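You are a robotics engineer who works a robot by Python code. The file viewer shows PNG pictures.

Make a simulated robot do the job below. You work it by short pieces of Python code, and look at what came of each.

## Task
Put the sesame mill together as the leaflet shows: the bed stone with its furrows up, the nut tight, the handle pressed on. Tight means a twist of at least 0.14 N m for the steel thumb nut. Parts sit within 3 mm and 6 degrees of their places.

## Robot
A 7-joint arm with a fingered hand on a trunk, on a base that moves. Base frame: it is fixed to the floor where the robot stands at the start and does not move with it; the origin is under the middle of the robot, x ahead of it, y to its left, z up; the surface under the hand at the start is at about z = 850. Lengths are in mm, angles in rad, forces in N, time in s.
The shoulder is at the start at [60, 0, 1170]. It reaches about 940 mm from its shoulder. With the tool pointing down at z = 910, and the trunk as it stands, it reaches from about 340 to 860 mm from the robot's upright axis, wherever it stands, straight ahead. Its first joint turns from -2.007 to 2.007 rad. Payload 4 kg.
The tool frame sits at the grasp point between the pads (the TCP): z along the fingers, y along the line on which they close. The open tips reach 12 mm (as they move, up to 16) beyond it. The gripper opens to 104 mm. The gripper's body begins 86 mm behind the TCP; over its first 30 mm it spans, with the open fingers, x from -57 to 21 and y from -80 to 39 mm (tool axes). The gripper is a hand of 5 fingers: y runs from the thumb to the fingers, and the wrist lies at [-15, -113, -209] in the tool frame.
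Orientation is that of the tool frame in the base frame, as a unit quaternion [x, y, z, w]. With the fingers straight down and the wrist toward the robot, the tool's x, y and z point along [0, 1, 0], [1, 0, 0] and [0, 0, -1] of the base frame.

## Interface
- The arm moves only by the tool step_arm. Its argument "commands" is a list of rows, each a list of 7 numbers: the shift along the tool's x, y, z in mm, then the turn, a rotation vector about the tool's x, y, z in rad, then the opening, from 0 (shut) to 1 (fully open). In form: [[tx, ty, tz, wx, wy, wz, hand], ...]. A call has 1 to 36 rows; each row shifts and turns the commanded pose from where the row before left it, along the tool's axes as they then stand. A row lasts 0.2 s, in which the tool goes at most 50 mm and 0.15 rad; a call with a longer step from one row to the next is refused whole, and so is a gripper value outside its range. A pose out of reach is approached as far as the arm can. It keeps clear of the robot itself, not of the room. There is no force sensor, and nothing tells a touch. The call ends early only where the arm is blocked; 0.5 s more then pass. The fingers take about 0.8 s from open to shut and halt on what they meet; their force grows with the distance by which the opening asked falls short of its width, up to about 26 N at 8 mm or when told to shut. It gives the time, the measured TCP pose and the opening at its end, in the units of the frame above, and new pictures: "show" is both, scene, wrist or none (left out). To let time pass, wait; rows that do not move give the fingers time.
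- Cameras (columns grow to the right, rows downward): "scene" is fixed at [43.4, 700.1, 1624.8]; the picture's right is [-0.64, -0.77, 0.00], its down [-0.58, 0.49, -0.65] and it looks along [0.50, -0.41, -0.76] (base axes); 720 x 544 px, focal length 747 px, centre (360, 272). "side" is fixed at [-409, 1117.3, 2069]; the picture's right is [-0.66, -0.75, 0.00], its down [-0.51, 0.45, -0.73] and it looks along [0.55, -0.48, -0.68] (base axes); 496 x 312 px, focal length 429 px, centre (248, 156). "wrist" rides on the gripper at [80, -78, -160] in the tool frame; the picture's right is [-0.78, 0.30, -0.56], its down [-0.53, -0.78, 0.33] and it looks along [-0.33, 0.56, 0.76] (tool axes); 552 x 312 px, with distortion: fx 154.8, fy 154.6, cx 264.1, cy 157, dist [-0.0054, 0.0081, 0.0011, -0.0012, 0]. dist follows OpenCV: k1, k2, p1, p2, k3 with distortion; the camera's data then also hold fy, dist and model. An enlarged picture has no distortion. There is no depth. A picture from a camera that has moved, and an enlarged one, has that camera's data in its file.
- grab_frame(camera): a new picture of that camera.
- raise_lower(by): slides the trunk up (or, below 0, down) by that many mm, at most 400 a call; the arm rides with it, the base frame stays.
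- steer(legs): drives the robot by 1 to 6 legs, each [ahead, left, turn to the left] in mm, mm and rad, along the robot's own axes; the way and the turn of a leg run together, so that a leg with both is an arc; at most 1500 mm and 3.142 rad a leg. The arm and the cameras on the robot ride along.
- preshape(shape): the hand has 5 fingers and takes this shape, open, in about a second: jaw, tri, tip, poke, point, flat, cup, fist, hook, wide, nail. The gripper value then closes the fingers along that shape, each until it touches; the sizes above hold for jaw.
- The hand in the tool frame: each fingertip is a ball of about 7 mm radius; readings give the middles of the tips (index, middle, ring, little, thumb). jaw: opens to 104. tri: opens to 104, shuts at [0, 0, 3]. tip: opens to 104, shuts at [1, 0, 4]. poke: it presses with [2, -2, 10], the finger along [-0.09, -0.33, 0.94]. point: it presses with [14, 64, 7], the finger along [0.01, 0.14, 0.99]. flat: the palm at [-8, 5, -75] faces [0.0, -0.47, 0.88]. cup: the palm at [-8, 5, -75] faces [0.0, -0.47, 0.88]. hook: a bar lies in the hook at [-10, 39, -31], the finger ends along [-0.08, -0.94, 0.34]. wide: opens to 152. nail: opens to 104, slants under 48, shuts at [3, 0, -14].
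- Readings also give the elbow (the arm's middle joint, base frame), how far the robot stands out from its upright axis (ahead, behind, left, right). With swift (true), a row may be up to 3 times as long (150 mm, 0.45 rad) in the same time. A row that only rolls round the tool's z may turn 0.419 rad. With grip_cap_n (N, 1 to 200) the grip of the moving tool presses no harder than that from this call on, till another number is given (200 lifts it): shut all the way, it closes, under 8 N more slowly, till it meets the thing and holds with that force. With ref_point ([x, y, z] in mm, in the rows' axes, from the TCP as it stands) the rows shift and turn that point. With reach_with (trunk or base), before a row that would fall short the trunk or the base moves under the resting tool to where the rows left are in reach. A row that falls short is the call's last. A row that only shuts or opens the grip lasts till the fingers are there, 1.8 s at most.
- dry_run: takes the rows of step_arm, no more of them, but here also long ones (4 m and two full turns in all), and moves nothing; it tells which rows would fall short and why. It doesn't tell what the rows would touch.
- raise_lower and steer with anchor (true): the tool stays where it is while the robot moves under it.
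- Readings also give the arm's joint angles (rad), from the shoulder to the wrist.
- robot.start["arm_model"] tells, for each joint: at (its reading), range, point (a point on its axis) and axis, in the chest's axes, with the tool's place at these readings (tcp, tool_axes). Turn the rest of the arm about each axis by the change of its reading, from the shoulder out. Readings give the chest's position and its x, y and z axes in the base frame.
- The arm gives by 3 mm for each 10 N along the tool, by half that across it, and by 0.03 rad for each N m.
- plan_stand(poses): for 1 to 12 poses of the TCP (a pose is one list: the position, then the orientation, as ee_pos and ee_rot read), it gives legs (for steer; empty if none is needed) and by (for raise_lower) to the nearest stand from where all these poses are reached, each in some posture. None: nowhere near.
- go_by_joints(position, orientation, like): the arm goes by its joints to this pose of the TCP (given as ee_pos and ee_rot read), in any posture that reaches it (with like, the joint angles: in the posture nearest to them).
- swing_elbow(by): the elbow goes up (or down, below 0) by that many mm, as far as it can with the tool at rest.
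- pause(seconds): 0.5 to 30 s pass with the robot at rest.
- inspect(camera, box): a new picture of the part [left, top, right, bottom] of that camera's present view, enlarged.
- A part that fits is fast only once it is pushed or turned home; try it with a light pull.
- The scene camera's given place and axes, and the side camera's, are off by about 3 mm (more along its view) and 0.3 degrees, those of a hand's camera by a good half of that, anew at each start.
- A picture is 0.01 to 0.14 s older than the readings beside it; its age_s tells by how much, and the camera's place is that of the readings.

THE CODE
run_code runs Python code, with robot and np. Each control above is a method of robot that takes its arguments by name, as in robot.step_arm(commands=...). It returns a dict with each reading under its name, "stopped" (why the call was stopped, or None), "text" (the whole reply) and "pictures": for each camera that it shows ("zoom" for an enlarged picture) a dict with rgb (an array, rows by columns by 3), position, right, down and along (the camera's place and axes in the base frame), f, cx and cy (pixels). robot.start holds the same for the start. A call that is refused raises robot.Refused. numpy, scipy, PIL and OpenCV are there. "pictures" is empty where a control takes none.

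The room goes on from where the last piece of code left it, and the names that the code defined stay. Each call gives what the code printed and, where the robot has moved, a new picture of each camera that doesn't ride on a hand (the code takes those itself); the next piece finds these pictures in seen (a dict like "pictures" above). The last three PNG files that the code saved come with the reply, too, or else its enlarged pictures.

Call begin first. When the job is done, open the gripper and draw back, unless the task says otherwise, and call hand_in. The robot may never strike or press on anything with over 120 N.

Request:
begin()

```text
The code runs in /workdir/runs/start0.
t: 0.0
ee_pos: [447.8, 174.0, 1167.4]
ee_rot: [0.707, 0.707, -0.001, 0.0]
width: 103.4
shape: jaw
fingertips: [[6.1, 57.5, 2.6], [-11.4, 59.3, 3.7], [-28.6, 58.4, -0.2], [-43.2, 57.6, -18.8], [-0.4, -58.8, 2.1]]
joint angles: [-0.52, -0.009, 0.002, 2.004, -0.529, 0.637, 0.869]
elbow: [60.0, -3.1, 1520.1]
trunk travel left (down, up): [-750.0, 240.0]
robot x, y, heading: [0.5, 0.8, -0.0]
stands out: [524.0, 276.0, 276.0, 276.0]
chest position: [1.4, 0.9, 1169.9]
chest axes: [[1.0, 0.0, -0.0007], [0.0, 1.0, -0.001], [0.0007, 0.001, 1.0]]
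at 0 s; pictures: scene, side
```

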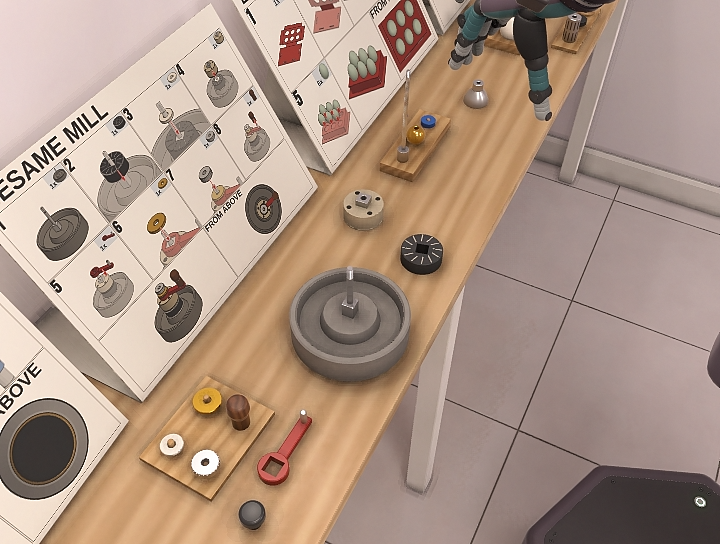

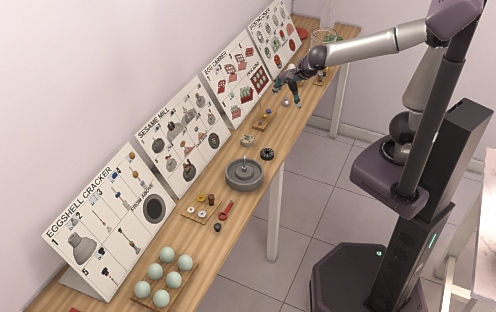

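```python
from PIL import Image
import cv2
print(robot.start.keys())
print(robot.start['arm_model'])
def save(p,name):
    Image.fromarray(p['rgb']).save(name)
r=robot.inspect(camera='scene',box=[0,0,330,400]); print(r['text']); save(r['pictures']['zoom'],'a.png')
r=robot.inspect(camera='scene',box=[0,110,170,280]); save(r['pictures']['zoom'],'b.png')
r=robot.inspect(camera='scene',box=[130,10,300,180]); save(r['pictures']['zoom'],'c.png')
print(r['pictures']['zoom']['rgb'].shape)
```

```text
dict_keys(['stopped', 'text', 't', 'ee_pos', 'ee_rot', 'width', 'shape', 'fingertips', 'joint angles', 'elbow', 'trunk travel left (down, up)', 'robot x, y, heading', 'stands out', 'chest position', 'chest axes', 'pictures', 'arm_model'])
{'at': [-0.52011, -0.00908, 0.00244, 2.00346, -0.52866, 0.63739, 0.86987], 'range': [[-1.95477, 1.95477], [-0.31416, 2.70526], [-2.56563, 2.56563], [0.03491, 2.6529], [-2.86234, 2.86234], [-2.00713, 2.00713], [-3.00197, 3.00197]], 'point': [[59.3, -1.1, -99.8], [59.2, -1.2, 0.2], [58.3, -1.8, 105.1], [56.2, -3.1, 350.1], [144.7, 47.9, 304.2], [332.8, 156.3, 206.6], [375.0, 156.3, 150.7]], 'axis': [[0.0007, 0.001, -1.0], [-0.497, 0.8678, 0.0005], [-0.0085, -0.0055, 0.9999], [-0.4991, 0.8666, 0.0005], [0.7902, 0.4554, -0.4101], [-0.6103, 0.6452, -0.4596], [0.6022, 0.0009, -0.7984]], 'slides': [False, False, False, False, False, False, False], 'tcp': [446.4, 171.5, -2.6], 'tool_axes': [[-0.0003, 1.0, 0.0009], [1.0, 0.0003, 0.0005], [0.0005, 0.0009, -1.0]]}
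1.36 times; it has an f, cx and cy of its own
(544, 720, 3)
at 0 s; pictures: a.png, b.png, c.png
```

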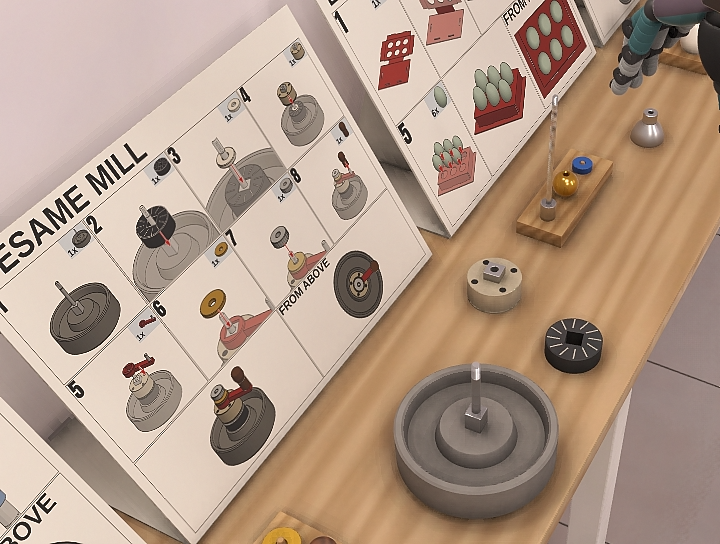

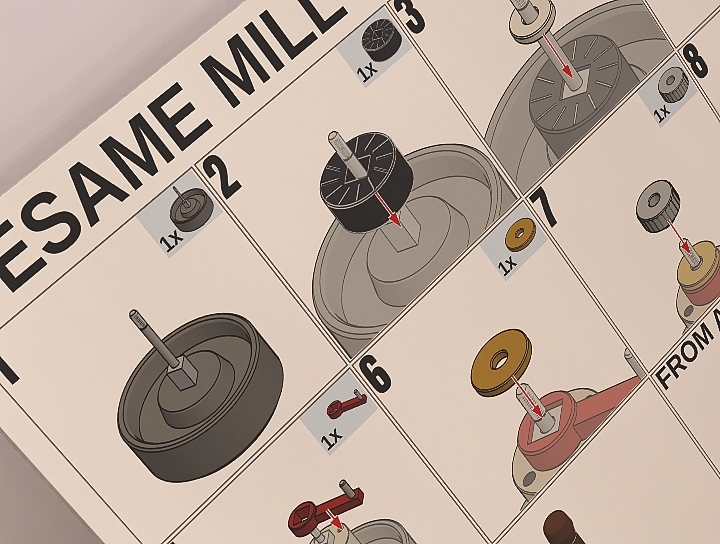

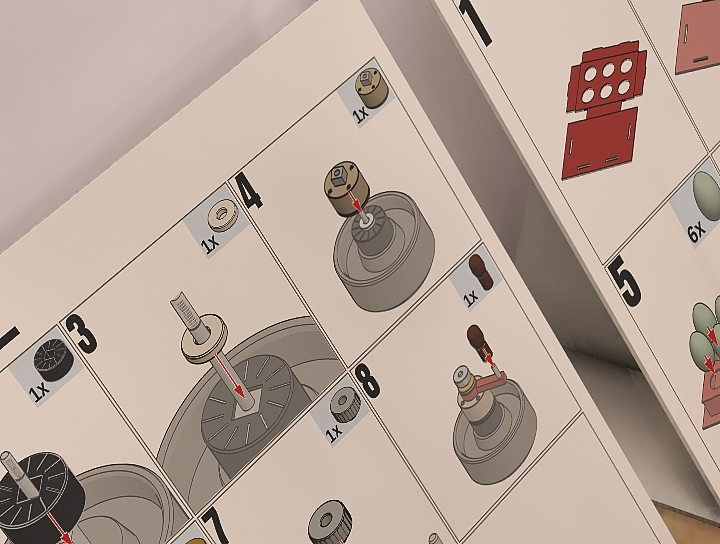

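```python
r=robot.inspect(camera='scene',box=[70,210,230,360]); save(r['pictures']['zoom'],'a.png')
r=robot.inspect(camera='scene',box=[170,140,300,250]); save(r['pictures']['zoom'],'b.png')
r=robot.inspect(camera='scene',box=[130,370,330,540]); save(r['pictures']['zoom'],'c.png')
print(r['pictures']['zoom'].keys())
```

```text
dict_keys(['position', 'right', 'down', 'along', 'f', 'cx', 'cy', 'age_s', 'rgb'])
at 0 s; pictures: a.png, b.png, c.png
```

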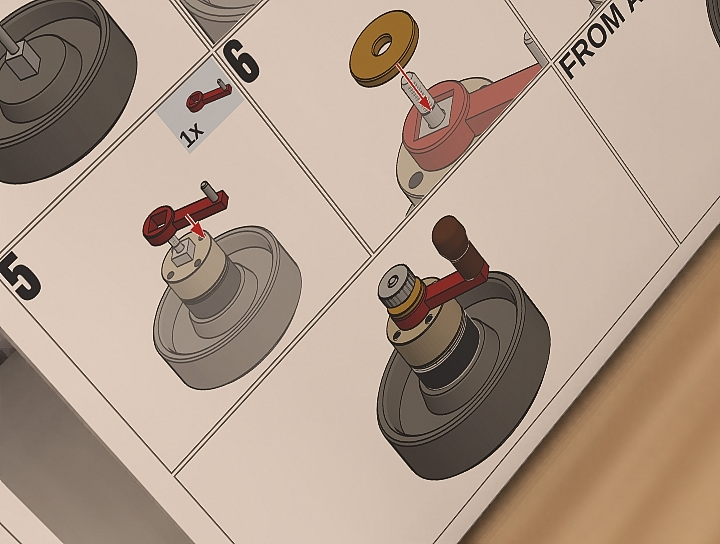

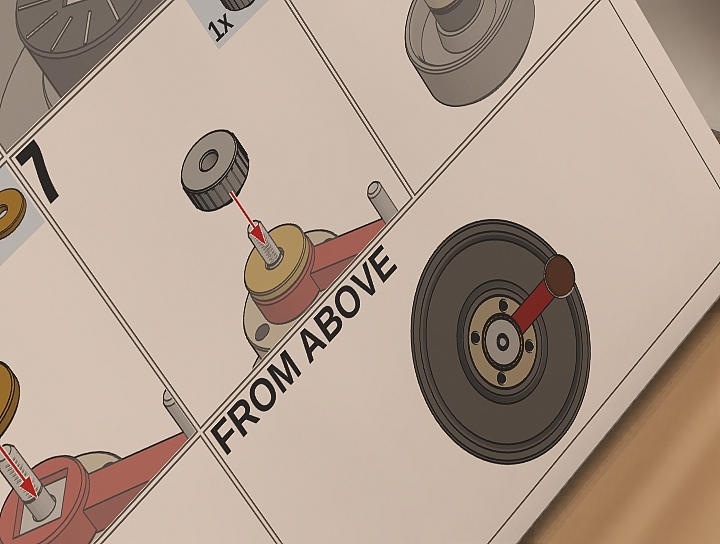

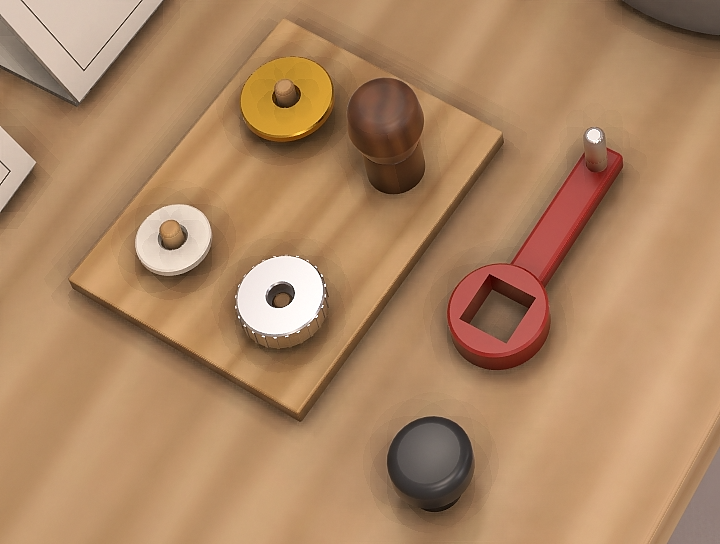

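```python
r=robot.inspect(camera='scene',box=[270,250,430,390]); save(r['pictures']['zoom'],'a.png')
r=robot.inspect(camera='scene',box=[325,175,465,285]); save(r['pictures']['zoom'],'b.png')
r=robot.grab_frame(camera='wrist'); save(r['pictures']['wrist'],'c.png')
print({k:v for k,v in r['pictures']['wrist'].items() if k!='rgb'})
print({k:v for k,v in robot.start['pictures']['scene'].items() if k!='rgb'})
```

```text
{'position': array([ 371.5,  252.8, 1325.1]), 'right': array([ 0.2967, -0.7756,  0.5572]), 'down': array([-0.778 , -0.5347, -0.3302]), 'along': array([ 0.5539, -0.3355, -0.7619]), 'f': 154.8, 'cx': 264.1, 'cy': 157.0, 'fy': 154.6, 'dist': array([-0.0054,  0.0081,  0.0011, -0.0012,  0.    ]), 'model': 'radial', 'age_s': 0.034}
{'position': array([  43.4,  700.1, 1624.8]), 'right': array([-0.6389, -0.7693,  0.    ]), 'down': array([-0.5849,  0.4857, -0.6496]), 'along': array([ 0.4998, -0.415 , -0.7603]), 'f': 747.3, 'cx': 360.0, 'cy': 272.0, 'age_s': 0.083}
at 0 s; pictures: a.png, b.png, c.png
```

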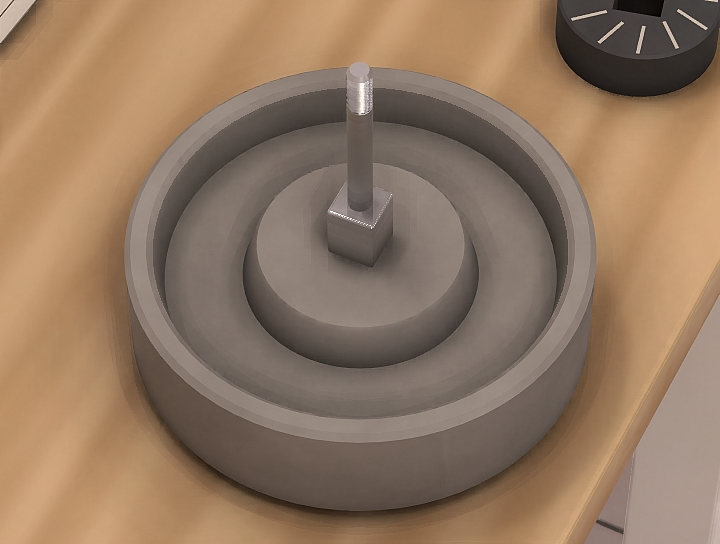

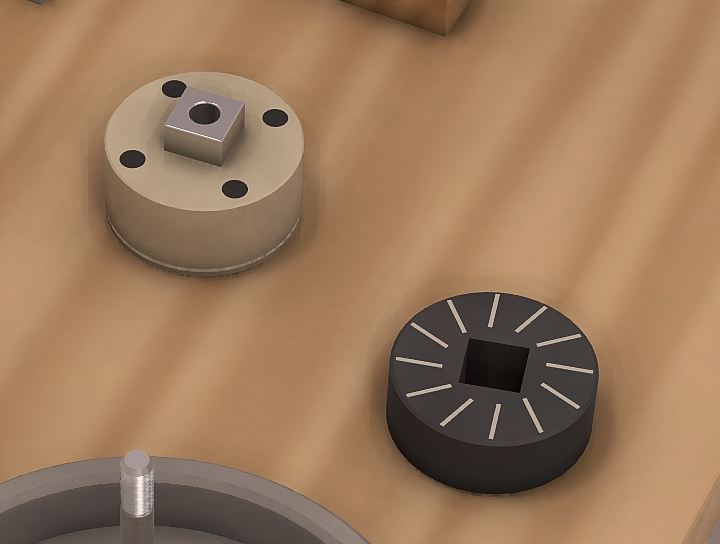

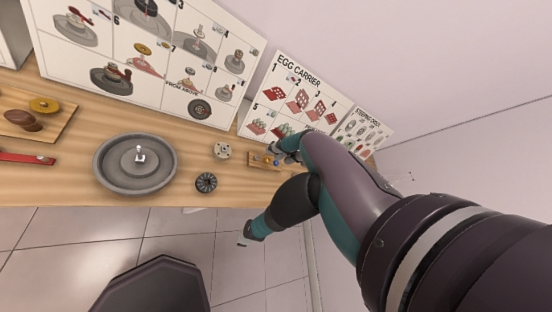

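```python
from scipy.spatial.transform import Rotation as Rot
from scipy.optimize import least_squares
import pickle
np.set_printoptions(precision=2,suppress=True,linewidth=150)
def ray(p,u,v):
    if 'dist' in p and p.get('dist') is not None:
        K=np.array([[p['f'],0,p['cx']],[0,p['fy'],p['cy']],[0,0,1.]])
        x,y=cv2.undistortPoints(np.array([[[u,v]]],float),K,np.array(p['dist']))[0,0]
    else:
        x=(u-p['cx'])/p['f']; y=(v-p['cy'])/p['f']
    d=np.array(p['along'])+x*np.array(p['right'])+y*np.array(p['down'])
    return np.array(p['position'],float),d/np.linalg.norm(d)
def onz(p,u,v,z):
    o,d=ray(p,u,v); return o+d*(z-o[2])/d[2]
def proj(p,X):
    X=np.atleast_2d(X).astype(float)-p['position']
    c=np.stack([X@p['right'],X@p['down'],X@p['along']],1)
    if 'dist' in p and p.get('dist') is not None:
        K=np.array([[p['f'],0,p['cx']],[0,p['fy'],p['cy']],[0,0,1.]])
        return cv2.projectPoints(c,np.zeros(3),np.zeros(3),K,np.array(p['dist']))[0][:,0]
    return np.stack([p['cx']+p['f']*c[:,0]/c[:,2],p['cy']+p['f']*c[:,1]/c[:,2]],1)
def tri(obs):
    A=np.zeros((3,3));b=np.zeros(3)
    for p,u,v in obs:
        o,d=ray(p,u,v);M=np.eye(3)-np.outer(d,d);A+=M;b+=M@o
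    X=np.linalg.solve(A,b)
    return X,[float(np.linalg.norm(np.cross(X-ray(p,u,v)[0],ray(p,u,v)[1]))) for p,u,v in obs]
def zoom(cam,X,half,p=None):
    if p is None:
        p=robot.start['pictures'][cam] if cam!='wrist' else robot.grab_frame(camera='wrist')['pictures']['wrist']
    u,v=proj(p,X)[0]
    H,W=p['rgb'].shape[:2]
    hw=half*W/H
    u=min(max(u,hw),W-hw); v=min(max(v,half),H-half)
    return robot.inspect(camera=cam,box=[int(round(u-hw)),int(round(v-half)),int(round(u+hw)),int(round(v+half))])['pictures']['zoom']
S=robot.start['pictures']['scene']; SD=robot.start['pictures']['side']
for n,(u,v,z) in dict(bowl=(350,318,885),bed=(422,249,868),runner=(363,204,875),crank=(273,466,858),white=(171,444,866),brass=(207,400,866),nut=(205,462,870),handle=(238,405,895),knob=(252,513,870)).items():
    print(n,onz(S,u,v,z))
Z={}
Z['bed']=zoom('scene',onz(S,422,253,868),45); save(Z['bed'],'a.png')
Z['bowl_side']=zoom('side',onz(S,350,318,885),30); save(Z['bowl_side'],'b.png')
Z['tray_side']=zoom('side',onz(S,230,440,865),30); save(Z['tray_side'],'c.png')
for k in Z: print(k,Z[k]['f'],Z[k]['cx'],Z[k]['cy'],Z[k]['rgb'].shape)
```

```text
bowl [480.05 353.62 885.  ]
bed [518.55 195.33 868.  ]
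runner [632.02 205.77 875.  ]
crank [392.02 535.54 858.  ]
white [482.73 609.49 866.  ]
brass [505.2  548.35 866.  ]
nut [437.83 592.48 870.  ]
handle [460.   530.99 895.  ]
knob [357.45 585.54 870.  ]
bed 4483.9 -12.0 386.0 (544, 720, 3)
bowl_side 2228.8 271.4 67.6 (312, 496, 3)
tray_side 2214.5 454.7 -112.7 (312, 496, 3)
at 0 s; pictures: a.png, b.png, c.png
```

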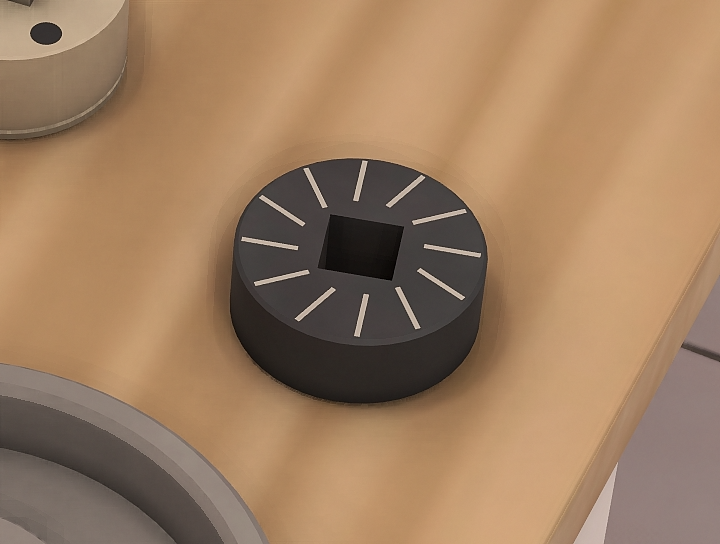

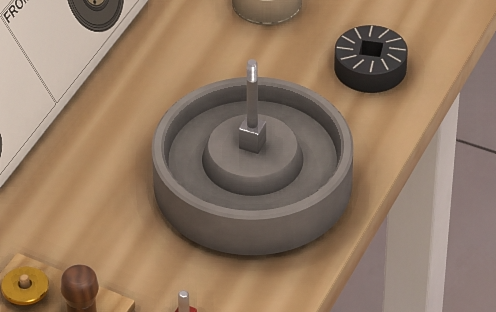

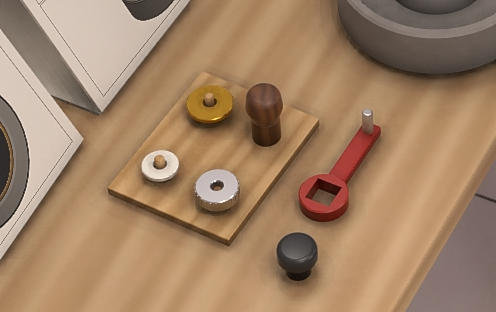

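```python
for (u,v) in [(325,544),(465,290),(625,2),(143,398),(317,187),(333,172)]: print((u,v),onz(S,u,v,850))
FT={}
for sh in ['tri','tip','nail']:
    r=robot.preshape(shape=sh); print(sh,r['width'],r['fingertips'])
    for o in [0.7,0.55,0.4,0.3,0.2,0.1]:
        r=robot.step_arm(commands=[[0,0,0,0,0,0,o]])
        FT[sh,o]=r['fingertips']
        print(' ',o,r['width'],r['fingertips'], r['ee_pos'], r['ee_rot'])
        if o==0.3:
            save(zoom('scene',np.array(r['ee_pos'])+[0,0,10],70),sh+'.png')
print(r['text'])
```

```text
(325, 544) [289.69 542.93 850.  ]
(465, 290) [438.76 189.46 850.  ]
(625, 2) [ 757.71 -572.49  850.  ]
(143, 398) [566.01 602.37 850.  ]
(317, 187) [724.15 219.27 850.  ]
(333, 172) [735.1  179.79 850.  ]
tri 102.0 [[9.0, 57.9, 3.2], [-8.7, 58.9, 3.3], [-25.3, -8.5, -51.3], [-36.8, -9.2, -55.8], [-0.4, -58.8, 2.1]]
  0.7 73.3 [[9.3, 42.9, 4.7], [-8.1, 43.5, 3.7], [-25.4, -6.8, -55.0], [-35.5, -7.9, -61.4], [-0.1, -44.3, 3.4]] [448.8, 172.1, 1167.4] [0.707, 0.707, -0.002, 0.0]
  0.55 56.2 [[9.0, 36.3, 4.6], [-9.5, 36.0, 3.3], [-25.4, -6.8, -55.0], [-35.5, -7.9, -61.4], [-0.3, -36.2, 2.8]] [448.4, 172.1, 1167.4] [0.707, 0.707, -0.002, 0.0]
  0.4 39.3 [[9.0, 28.5, 3.7], [-9.0, 28.3, 4.1], [-25.4, -6.8, -55.0], [-37.3, -7.9, -62.6], [0.1, -28.6, 4.1]] [448.4, 172.1, 1167.4] [0.707, 0.707, -0.002, 0.0]
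  0.3 31.8 [[7.9, 21.4, 4.0], [-9.2, 20.9, 2.2], [-25.4, -6.8, -55.0], [-36.1, -8.5, -61.5], [-0.1, -22.4, 2.7]] [448.4, 172.1, 1167.4] [0.707, 0.707, -0.002, 0.0]
  0.2 21.3 [[9.6, 17.0, 3.3], [-9.3, 16.7, 3.7], [-24.8, -7.2, -55.6], [-36.1, -8.5, -61.5], [-0.4, -17.6, 3.4]] [448.4, 172.1, 1167.4] [0.707, 0.707, -0.002, 0.0]
  0.1 8.9 [[9.5, 12.0, 4.5], [-8.2, 12.5, 4.2], [-24.5, -7.5, -55.3], [-36.1, -8.5, -61.5], [0.9, -13.2, 3.5]] [448.4, 172.1, 1167.4] [0.707, 0.707, -0.002, 0.0]
tip 94.2 [[1.4, 53.0, 3.8], [-8.4, -4.4, -44.3], [-24.5, -7.5, -55.3], [-36.1, -8.5, -61.5], [-0.3, -58.9, 2.2]]
  0.7 71.4 [[-0.5, 43.9, 3.9], [-10.1, -4.4, -47.1], [-24.5, -7.5, -55.3], [-35.8, -7.9, -61.1], [-0.4, -44.1, 2.9]] [448.4, 172.1, 1167.4] [0.707, 0.707, -0.002, 0.0]
  0.55 55.7 [[0.2, 34.9, 4.0], [-10.1, -4.4, -47.1], [-24.5, -7.5, -55.3], [-36.8, -7.7, -62.0], [-0.5, -36.2, 2.3]] [448.4, 172.1, 1167.4] [0.707, 0.707, -0.002, 0.0]
  0.4 41.9 [[0.2, 26.3, 3.8], [-10.1, -4.4, -47.1], [-24.5, -7.5, -55.3], [-35.5, -8.0, -61.3], [-0.6, -28.4, 3.8]] [448.4, 172.1, 1167.4] [0.707, 0.707, -0.002, 0.0]
  0.3 32.8 [[-0.1, 21.5, 3.9], [-10.1, -4.4, -47.1], [-24.5, -7.5, -55.3], [-37.2, -7.5, -60.1], [0.1, -23.1, 3.7]] [448.4, 172.1, 1167.4] [0.707, 0.707, -0.002, 0.0]
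  0.2 21.5 [[0.8, 17.3, 2.3], [-10.1, -4.4, -47.1], [-24.5, -7.5, -55.3], [-36.5, -7.8, -61.9], [-0.1, -17.8, 1.9]] [448.4, 172.1, 1167.4] [0.707, 0.707, -0.002, 0.0]
  0.1 7.9 [[0.4, 11.5, 3.1], [-10.1, -4.4, -47.1], [-24.5, -7.5, -55.3], [-36.5, -7.8, -61.9], [-0.2, -12.4, 3.3]] [448.4, 172.1, 1167.4] [0.707, 0.707, -0.002, 0.0]
nail 101.9 [[-0.3, 57.2, 3.6], [-10.1, -4.4, -47.1], [-24.5, -7.5, -55.3], [-36.5, -7.8, -61.9], [-0.3, -58.3, 2.0]]
  0.7 71.9 [[0.7, 41.8, 4.1], [-10.1, -4.4, -47.1], [-24.5, -7.5, -55.3], [-36.4, -7.0, -61.5], [-0.6, -44.8, 3.5]] [448.4, 172.1, 1167.4] [0.707, 0.707, -0.002, 0.0]
  0.55 57.3 [[-0.2, 34.9, -7.1], [-10.1, -4.4, -47.1], [-24.5, -7.5, -55.3], [-36.4, -7.0, -61.5], [0.2, -35.8, -7.7]] [448.4, 172.1, 1167.4] [0.707, 0.707, -0.002, 0.0]
  0.4 41.1 [[1.1, 27.8, -14.2], [-10.1, -4.4, -47.1], [-24.5, -7.5, -55.3], [-36.4, -7.0, -61.5], [1.1, -28.3, -13.7]] [448.4, 172.1, 1167.4] [0.707, 0.707, -0.002, 0.0]
  0.3 32.1 [[2.2, 22.7, -13.5], [-10.1, -4.4, -47.1], [-23.8, -6.5, -56.3], [-37.4, -7.7, -62.0], [1.9, -24.7, -15.3]] [448.4, 172.1, 1167.4] [0.707, 0.707, -0.002, 0.0]
  0.2 19.6 [[3.2, 16.4, -14.4], [-10.1, -4.4, -47.1], [-24.7, -7.1, -54.7], [-36.4, -8.2, -61.0], [3.0, -18.6, -15.1]] [448.4, 172.1, 1167.4] [0.707, 0.707, -0.002, 0.0]
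  0.1 10.2 [[3.1, 12.3, -13.6], [-10.1, -4.4, -47.1], [-24.4, -6.8, -56.2], [-36.2, -7.8, -61.8], [2.4, -13.2, -14.6]] [448.4, 172.1, 1167.4] [0.707, 0.707, -0.002, 0.0]
t: 26.2
ee_pos: [448.4, 172.1, 1167.4]
ee_rot: [0.707, 0.707, -0.002, 0.0]
width: 10.2
shape: nail
fingertips: [[3.1, 12.3, -13.6], [-10.1, -4.4, -47.1], [-24.4, -6.8, -56.2], [-36.2, -7.8, -61.8], [2.4, -13.2, -14.6]]
joint angles: [-0.52, -0.012, 0.002, 2.005, -0.527, 0.641, 0.866]
elbow: [55.5, 0.3, 1519.4]
joints allow a turn about the tool's z of: [2.793, -0.175]
trunk travel left (down, up): [-750.0, 240.0]
robot x, y, heading: [0.5, 0.8, -0.0]
stands out: [504.0, 276.0, 276.0, 276.0]
chest position: [1.4, 0.9, 1169.9]
chest axes: [[1.0, 0.0, -0.0007], [0.0, 1.0, -0.001], [0.0007, 0.001, 1.0]]
at 26 s; pictures: scene, side, tri.png, tip.png, nail.png
```

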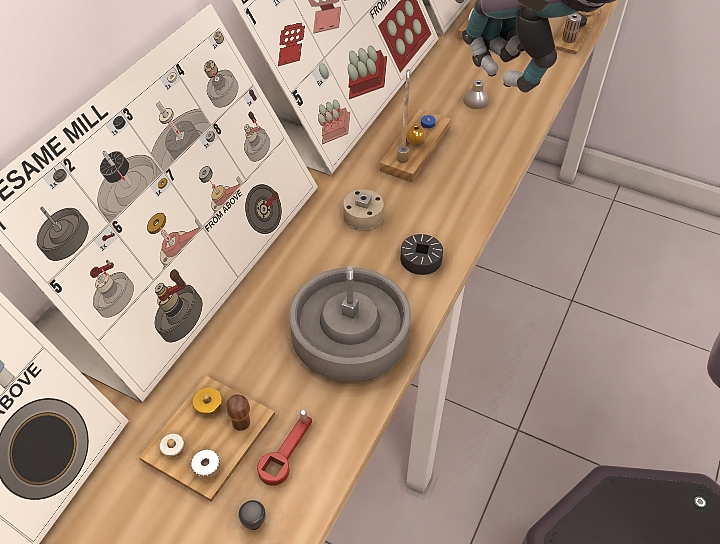

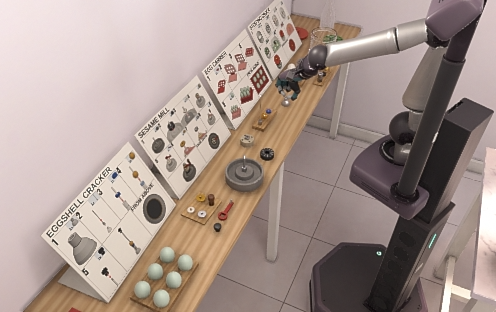

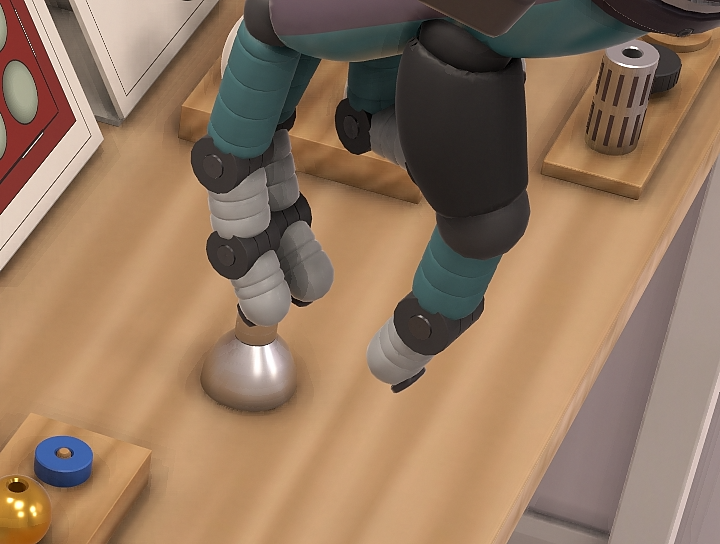

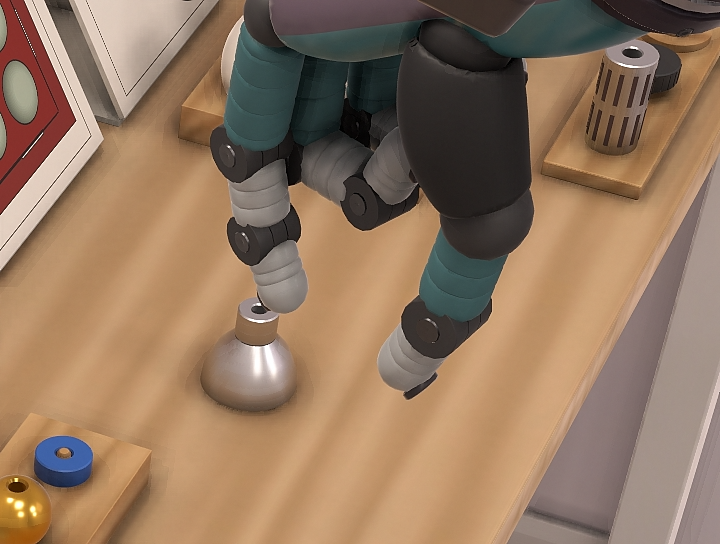

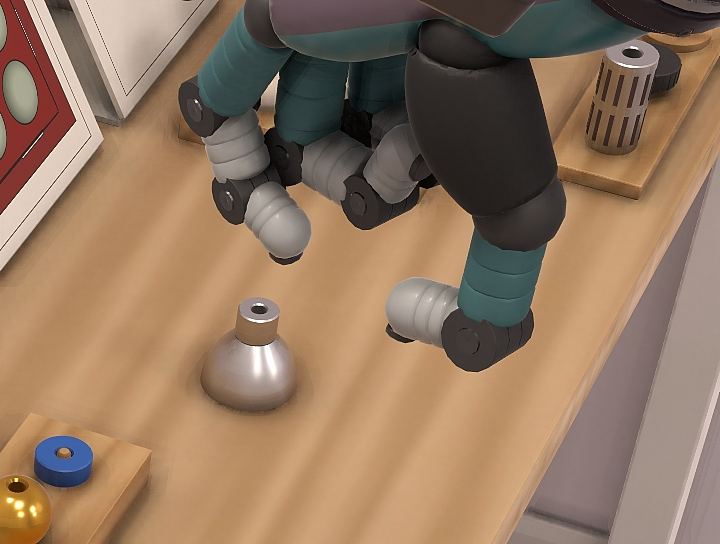

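```python
R0=np.array([[0,1,0],[1,0,0],[0,0,-1.]]).T
def RY(deg): return Rot.from_euler('z',deg,degrees=True).as_matrix()@R0
class St: pass
st=St(); st.r=r; st.g=0.1
st.P=np.array([448.,172.5,1167.4]); st.R=R0.copy()   # tracked commanded pose
LOG=[]
def pose(r=None):
    r=r or st.r
    return np.array(r['ee_pos'],float),Rot.from_quat(r['ee_rot']).as_matrix()
def yawof(R): return np.degrees(np.arctan2(R[1,1],R[0,1]))
def rows_to(P0,Ra,P1,Rb,g,step,ang):
    dv=Rot.from_matrix(Ra.T@Rb).as_rotvec()
    n=int(max(1,np.ceil(np.linalg.norm(P1-P0)/step-1e-6),np.ceil(np.linalg.norm(dv)/ang-1e-6)))
    rows=[];R=Ra.copy()
    for i in range(n):
        rows.append([*map(float,R.T@(P1-P0)/n),*map(float,dv/n),float(g)])
        R=R@Rot.from_rotvec(dv/n).as_matrix()
    return rows
def rep(tag=''):
    P,R=pose(); e=Rot.from_matrix(R@st.R.T).as_rotvec()
    print(tag,'pos',P,'yaw %.1f'%yawof(R),'meas-cmd',P-st.P,'rot(deg)',np.degrees(e),'w',st.r['width'],'stop',st.r['stopped'])
def mv(P=None,yaw=None,R=None,g=None,step=30,ang=0.1,settle=1,quiet=False,**kw):
    P=st.P.copy() if P is None else np.array(P,float)
    if R is None: R=st.R if yaw is None else RY(yaw)
    if g is not None: st.g=g
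    rows=rows_to(st.P,st.R,P,R,st.g,step,ang)+[[0,0,0,0,0,0,float(st.g)]]*settle
    for i in range(0,len(rows),36):
        st.r=robot.step_arm(commands=rows[i:i+36],**kw)
        if st.r['stopped']:
            print('STOPPED',st.r['text']); st.P,st.R=pose(); raise RuntimeError('stopped')
    st.P=P; st.R=np.array(R)
    LOG.append((st.P.copy(),st.R.copy(),*pose()))
    if np.linalg.norm(pose()[0]-P)>12: print(st.r['text'])
    if not quiet: rep()
    return st.r
def rel(d,**kw): return mv(st.P+np.array(d,float),**kw)
def grip(g,**kw):
    st.g=g; st.r=robot.step_arm(commands=[[0,0,0,0,0,0,float(g)]],**kw); rep('grip'); print('   tips',st.r['fingertips'][0],st.r['fingertips'][1],st.r['fingertips'][4]); return st.r
def shape(s):
    st.r=robot.preshape(shape=s); st.g=1.0
def dry(P,yaw=None,R=None):
    R=RY(yaw) if R is None else R
    rows=rows_to(st.P,st.R,np.array(P,float),R,st.g,1000,3)
    return robot.dry_run(commands=rows)['text']
def wrist(): return robot.grab_frame(camera='wrist')['pictures']['wrist']
shape('tri')
print(dry([480,350,1050],20))
print(dry([480,600,870],20))
print(dry([480,600,870],0))
print(dry([630,205,870],20))
mv([470,250,1060],yaw=0)
w=wrist(); save(w,'a.png'); print(st.r['text'])
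```

```text
every row is in reach
fingertips at the last pose, as now bent (base frame): [[531.0, 378.0, 1046.0], [536.0, 361.0, 1045.0], [481.0, 324.0, 1105.0], [484.0, 314.0, 1111.0], [423.0, 331.0, 1047.0]]
every row is in reach
fingertips at the last pose, as now bent (base frame): [[530.0, 628.0, 866.0], [537.0, 612.0, 865.0], [481.0, 574.0, 925.0], [484.0, 564.0, 931.0], [424.0, 580.0, 867.0]]
every row is in reach
fingertips at the last pose, as now bent (base frame): [[537.0, 609.0, 866.0], [537.0, 591.0, 865.0], [472.0, 575.0, 925.0], [471.0, 564.0, 931.0], [420.0, 600.0, 867.0]]
every row is in reach
fingertips at the last pose, as now bent (base frame): [[680.0, 233.0, 866.0], [687.0, 217.0, 865.0], [631.0, 179.0, 925.0], [634.0, 169.0, 931.0], [574.0, 185.0, 867.0]]
 pos [ 469.5  249.8 1058.8] yaw -0.0 meas-cmd [-0.5 -0.2 -1.2] rot(deg) [-0.16  0.16  0.  ] w 102.2 stop None
t: 28.8
ee_pos: [469.5, 249.8, 1058.8]
ee_rot: [0.707, 0.707, -0.002, 0.0]
width: 102.2
shape: tri
fingertips: [[9.3, 59.2, 3.0], [-9.0, 59.2, 4.0], [-24.4, -6.8, -56.2], [-36.2, -7.8, -61.8], [0.7, -60.4, 1.7]]
joint angles: [-0.682, 0.332, -0.012, 1.962, -0.908, 0.49, 1.414]
elbow: [147.9, 71.1, 1502.3]
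joints allow a turn about the tool's z of: [2.793, -4.014]
trunk travel left (down, up): [-750.0, 240.0]
robot x, y, heading: [0.5, 0.8, -0.0]
stands out: [545.0, 276.0, 287.0, 276.0]
chest position: [1.8, 1.4, 1169.9]
chest axes: [[1.0, 0.0, -0.001], [0.0, 1.0, -0.0014], [0.001, 0.0014, 1.0]]
at 29 s; pictures: scene, side, a.png
```

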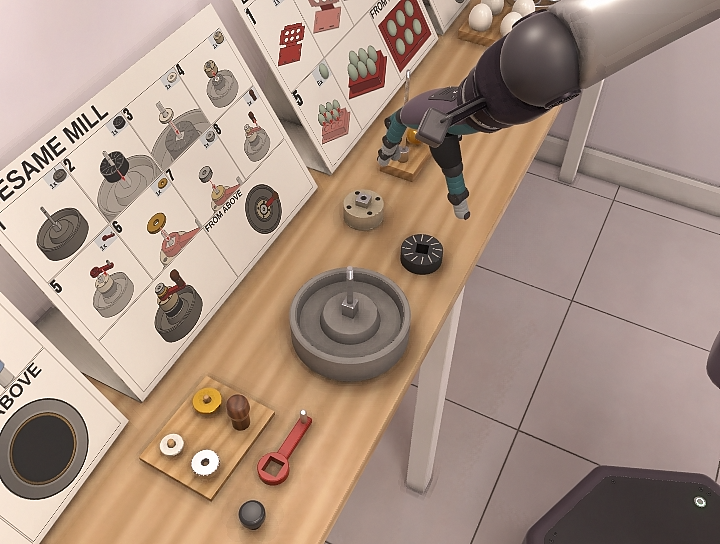

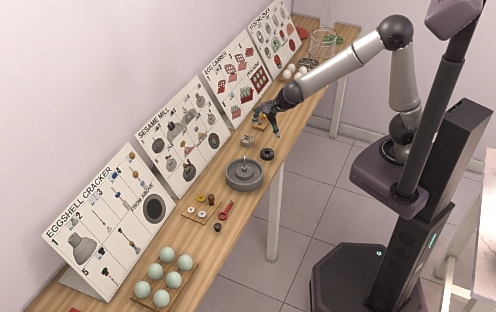

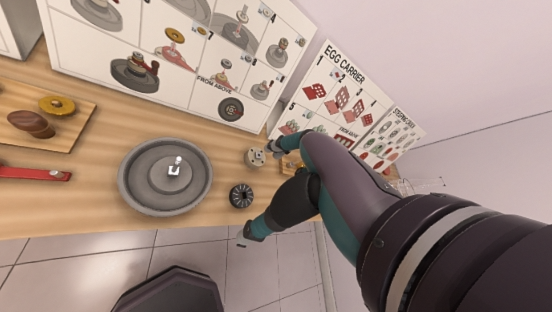

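```python
OBJ=dict(bowl=[480,353,900],bed=[518,195,862],runner=[632,206,872],crank=[405,505,860],white=[483,609,866],brass=[505,548,866],nut=[438,592,868],handle=[465,527,885])
SZ={k:zoom('scene',v,45) for k,v in OBJ.items()}
SZ['bowlw']=zoom('scene',[480,353,885],70)
WV=[]
def survey(names,half=26):
    w=wrist(); d={'full':w,'pose':pose(),'cmd':(st.P.copy(),st.R.copy())}
    for n in names:
        u,v=proj(w,OBJ[n])[0]
        if 15<u<537 and 15<v<297:
            d[n]=zoom('wrist',OBJ[n],half*(1.8 if n=='bowl' else 1),w)
            if n=='bowl': d['spin']=zoom('wrist',[480,353,925],half,w)
    WV.append(d); return d
def mosaic(ps,name,cols=2):
    ims=[p['rgb'] if isinstance(p,dict) else p for p in ps]
    h=max(i.shape[0] for i in ims); w=max(i.shape[1] for i in ims)
    rows=(len(ims)+cols-1)//cols
    M=np.zeros((rows*h,cols*w,3),np.uint8)
    for k,i in enumerate(ims): M[(k//cols)*h:(k//cols)*h+i.shape[0],(k%cols)*w:(k%cols)*w+i.shape[1]]=i
    Image.fromarray(M).save(name)
d0=survey(['bowl','bed','runner'])
mv([530,210,980],yaw=0); d1=survey(['bowl','bed','runner'])
mosaic([d1['full'],d1['bowl'],d1['spin'],d1['bed'],d1['runner']],'a.png')
mv([490,330,1030],yaw=20); d2=survey(list(OBJ))
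mosaic([d2['full'],d2['bowl'],d2['spin'],d2['bed'],d2['runner'],d2['crank']],'b.png')
mosaic([SZ['bowl'],SZ['runner'],SZ['crank'],SZ['handle']],'c.png')
```

```text
pos [530.  211.1 978.6] yaw -0.1 meas-cmd [ 0.   1.1 -1.4] rot(deg) [-0.16  0.16 -0.08] w 102.2 stop None
 pos [ 490.3  329.2 1029.1] yaw 20.0 meas-cmd [ 0.3 -0.8 -0.9] rot(deg) [-0.03  0.16 -0.05] w 102.2 stop None
at 32 s; pictures: scene, side, a.png, b.png, c.png
```

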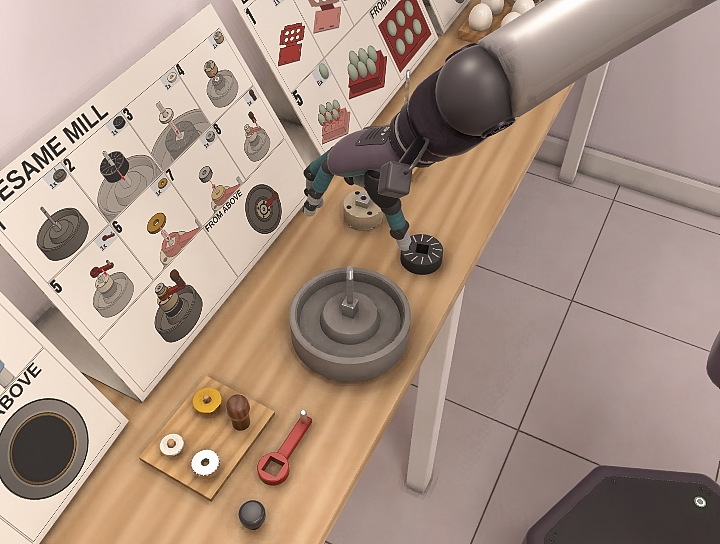

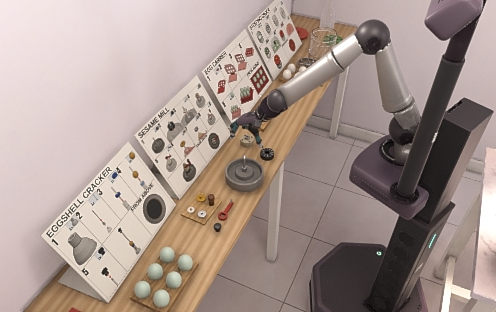

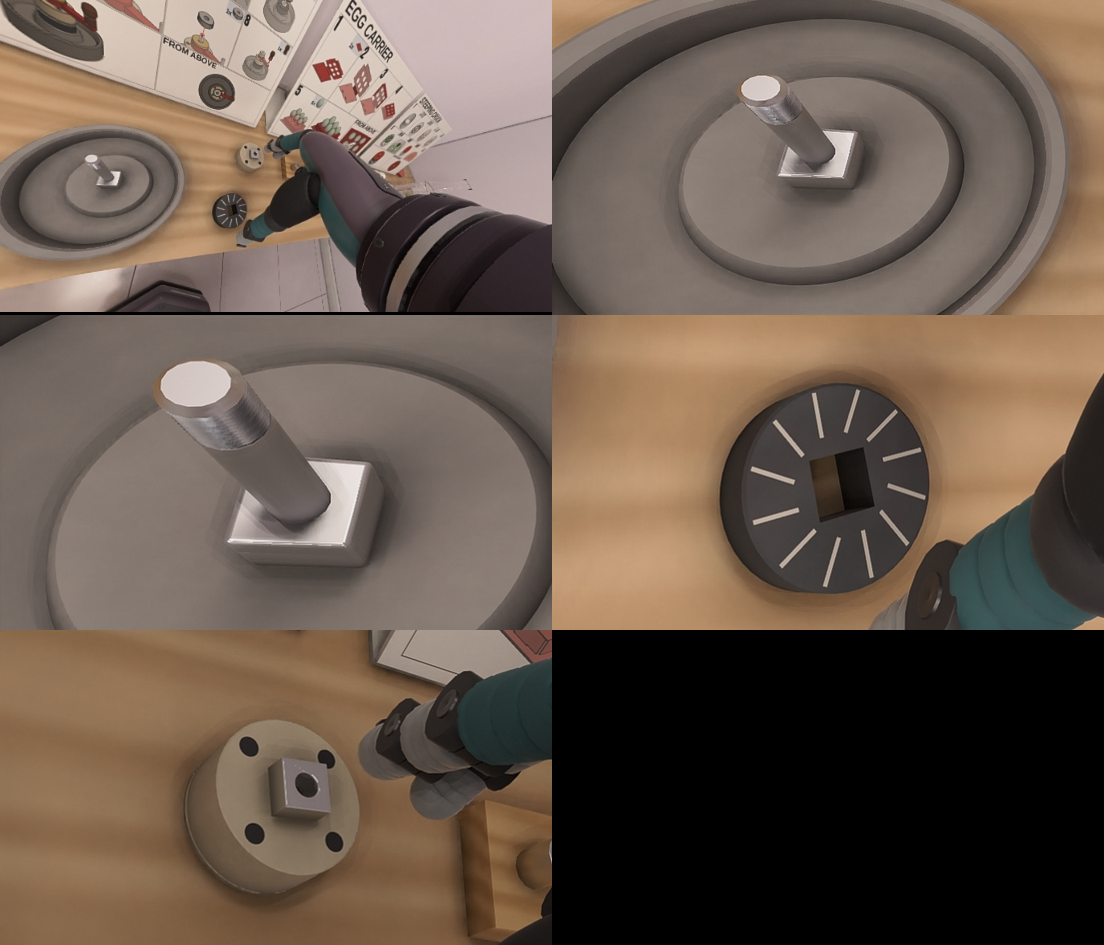

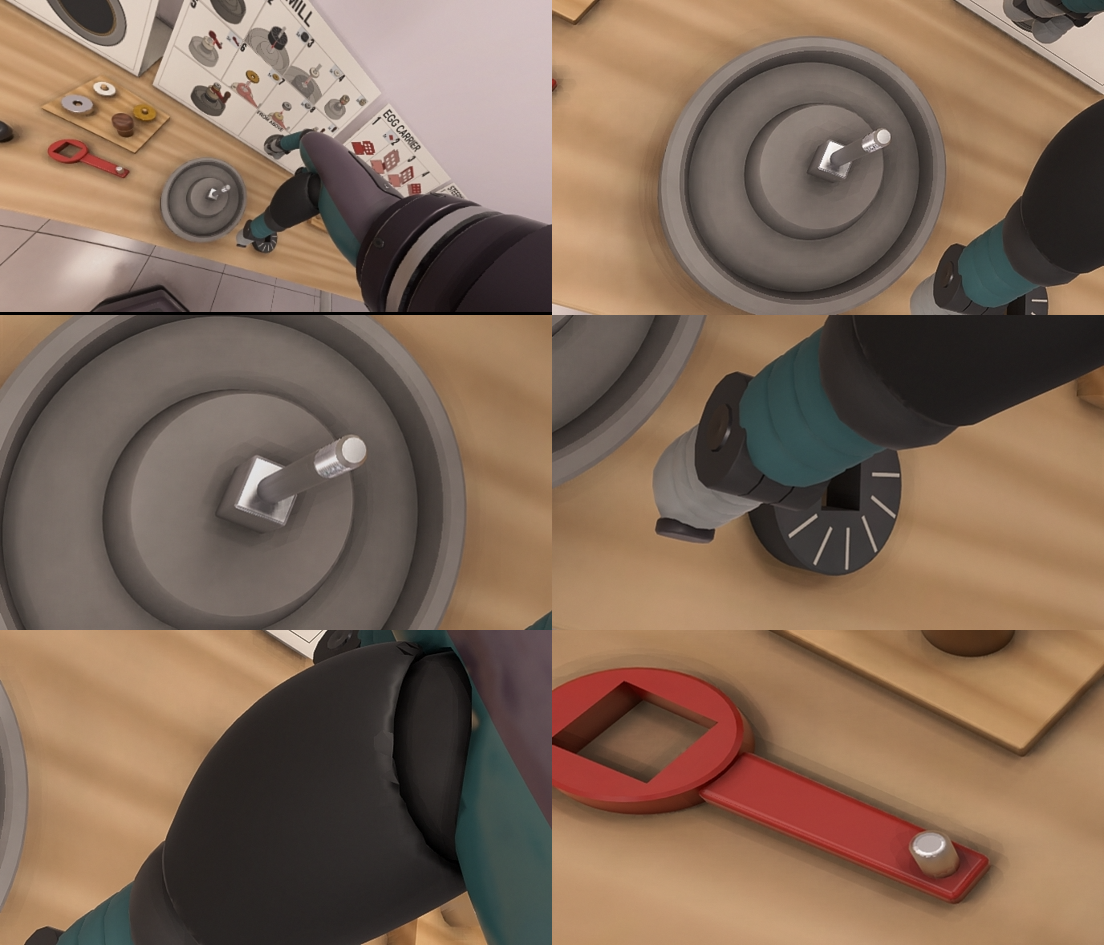

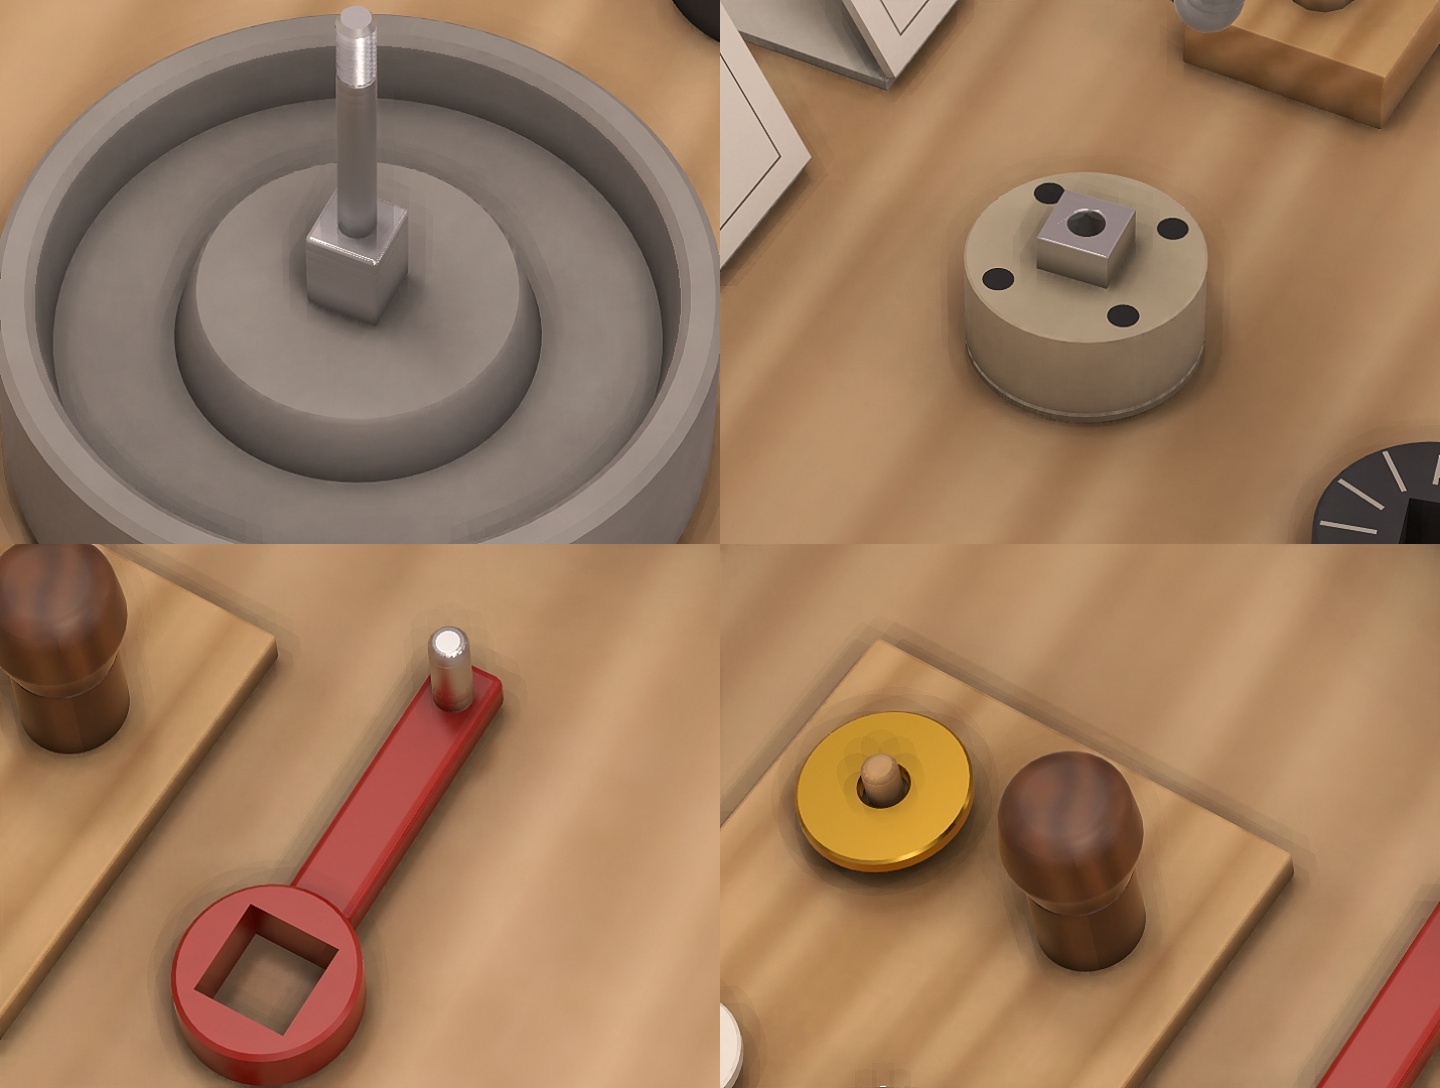

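```python
OBJ['hub']=[392,535,858]; OBJ['pin']=[420,462,870]
mv([470,400,1010],yaw=20); d3=survey(['bowl','hub','pin','white','brass','nut','handle'])
mosaic([d3[k] for k in ['full','spin','hub','pin','white','brass','nut','handle'] if k in d3],'a.png')
mv([470,520,980],yaw=20); d4=survey(['bowl','hub','pin','white','brass','nut','handle'])
mosaic([d4[k] for k in ['full','spin','hub','pin','white','brass','nut','handle'] if k in d4],'b.png')
mv([400,480,1000],yaw=70); d5=survey(['bowl','hub','pin','white','brass','nut','handle'])
mosaic([d5[k] for k in ['full','spin','hub','pin','white','brass','nut','handle'] if k in d5],'c.png')
print(st.r['text'])
```

```text
pos [ 469.7  399.9 1008. ] yaw 20.0 meas-cmd [-0.3 -0.1 -2. ] rot(deg) [-0.12  0.23 -0.05] w 102.2 stop None
 pos [469.2 520.  979.2] yaw 20.0 meas-cmd [-0.8  0.  -0.8] rot(deg) [-0.12  0.23 -0.05] w 102.2 stop None
 pos [399.3 480.4 998.8] yaw 70.1 meas-cmd [-0.7  0.4 -1.2] rot(deg) [-0.07  0.25  0.08] w 102.2 stop None
t: 37.1
ee_pos: [399.3, 480.4, 998.8]
ee_rot: [0.173, 0.985, -0.001, -0.002]
width: 102.2
shape: tri
fingertips: [[9.3, 59.2, 3.0], [-8.9, 59.3, 4.5], [-24.4, -6.8, -56.2], [-36.2, -7.8, -61.8], [0.7, -60.4, 1.7]]
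joint angles: [-0.323, 0.843, 0.789, 1.616, -0.901, 0.346, 0.295]
elbow: [307.0, 82.9, 1402.3]
joints allow a turn about the tool's z of: [2.967, -2.094]
trunk travel left (down, up): [-750.0, 240.0]
robot x, y, heading: [0.5, 0.8, -0.0]
stands out: [465.0, 276.0, 552.0, 276.0]
chest position: [1.2, 1.7, 1171.0]
chest axes: [[1.0, 0.0, -0.0014], [0.0, 1.0, -0.0018], [0.0014, 0.0018, 1.0]]
at 37 s; pictures: scene, side, a.png, b.png, c.png
```

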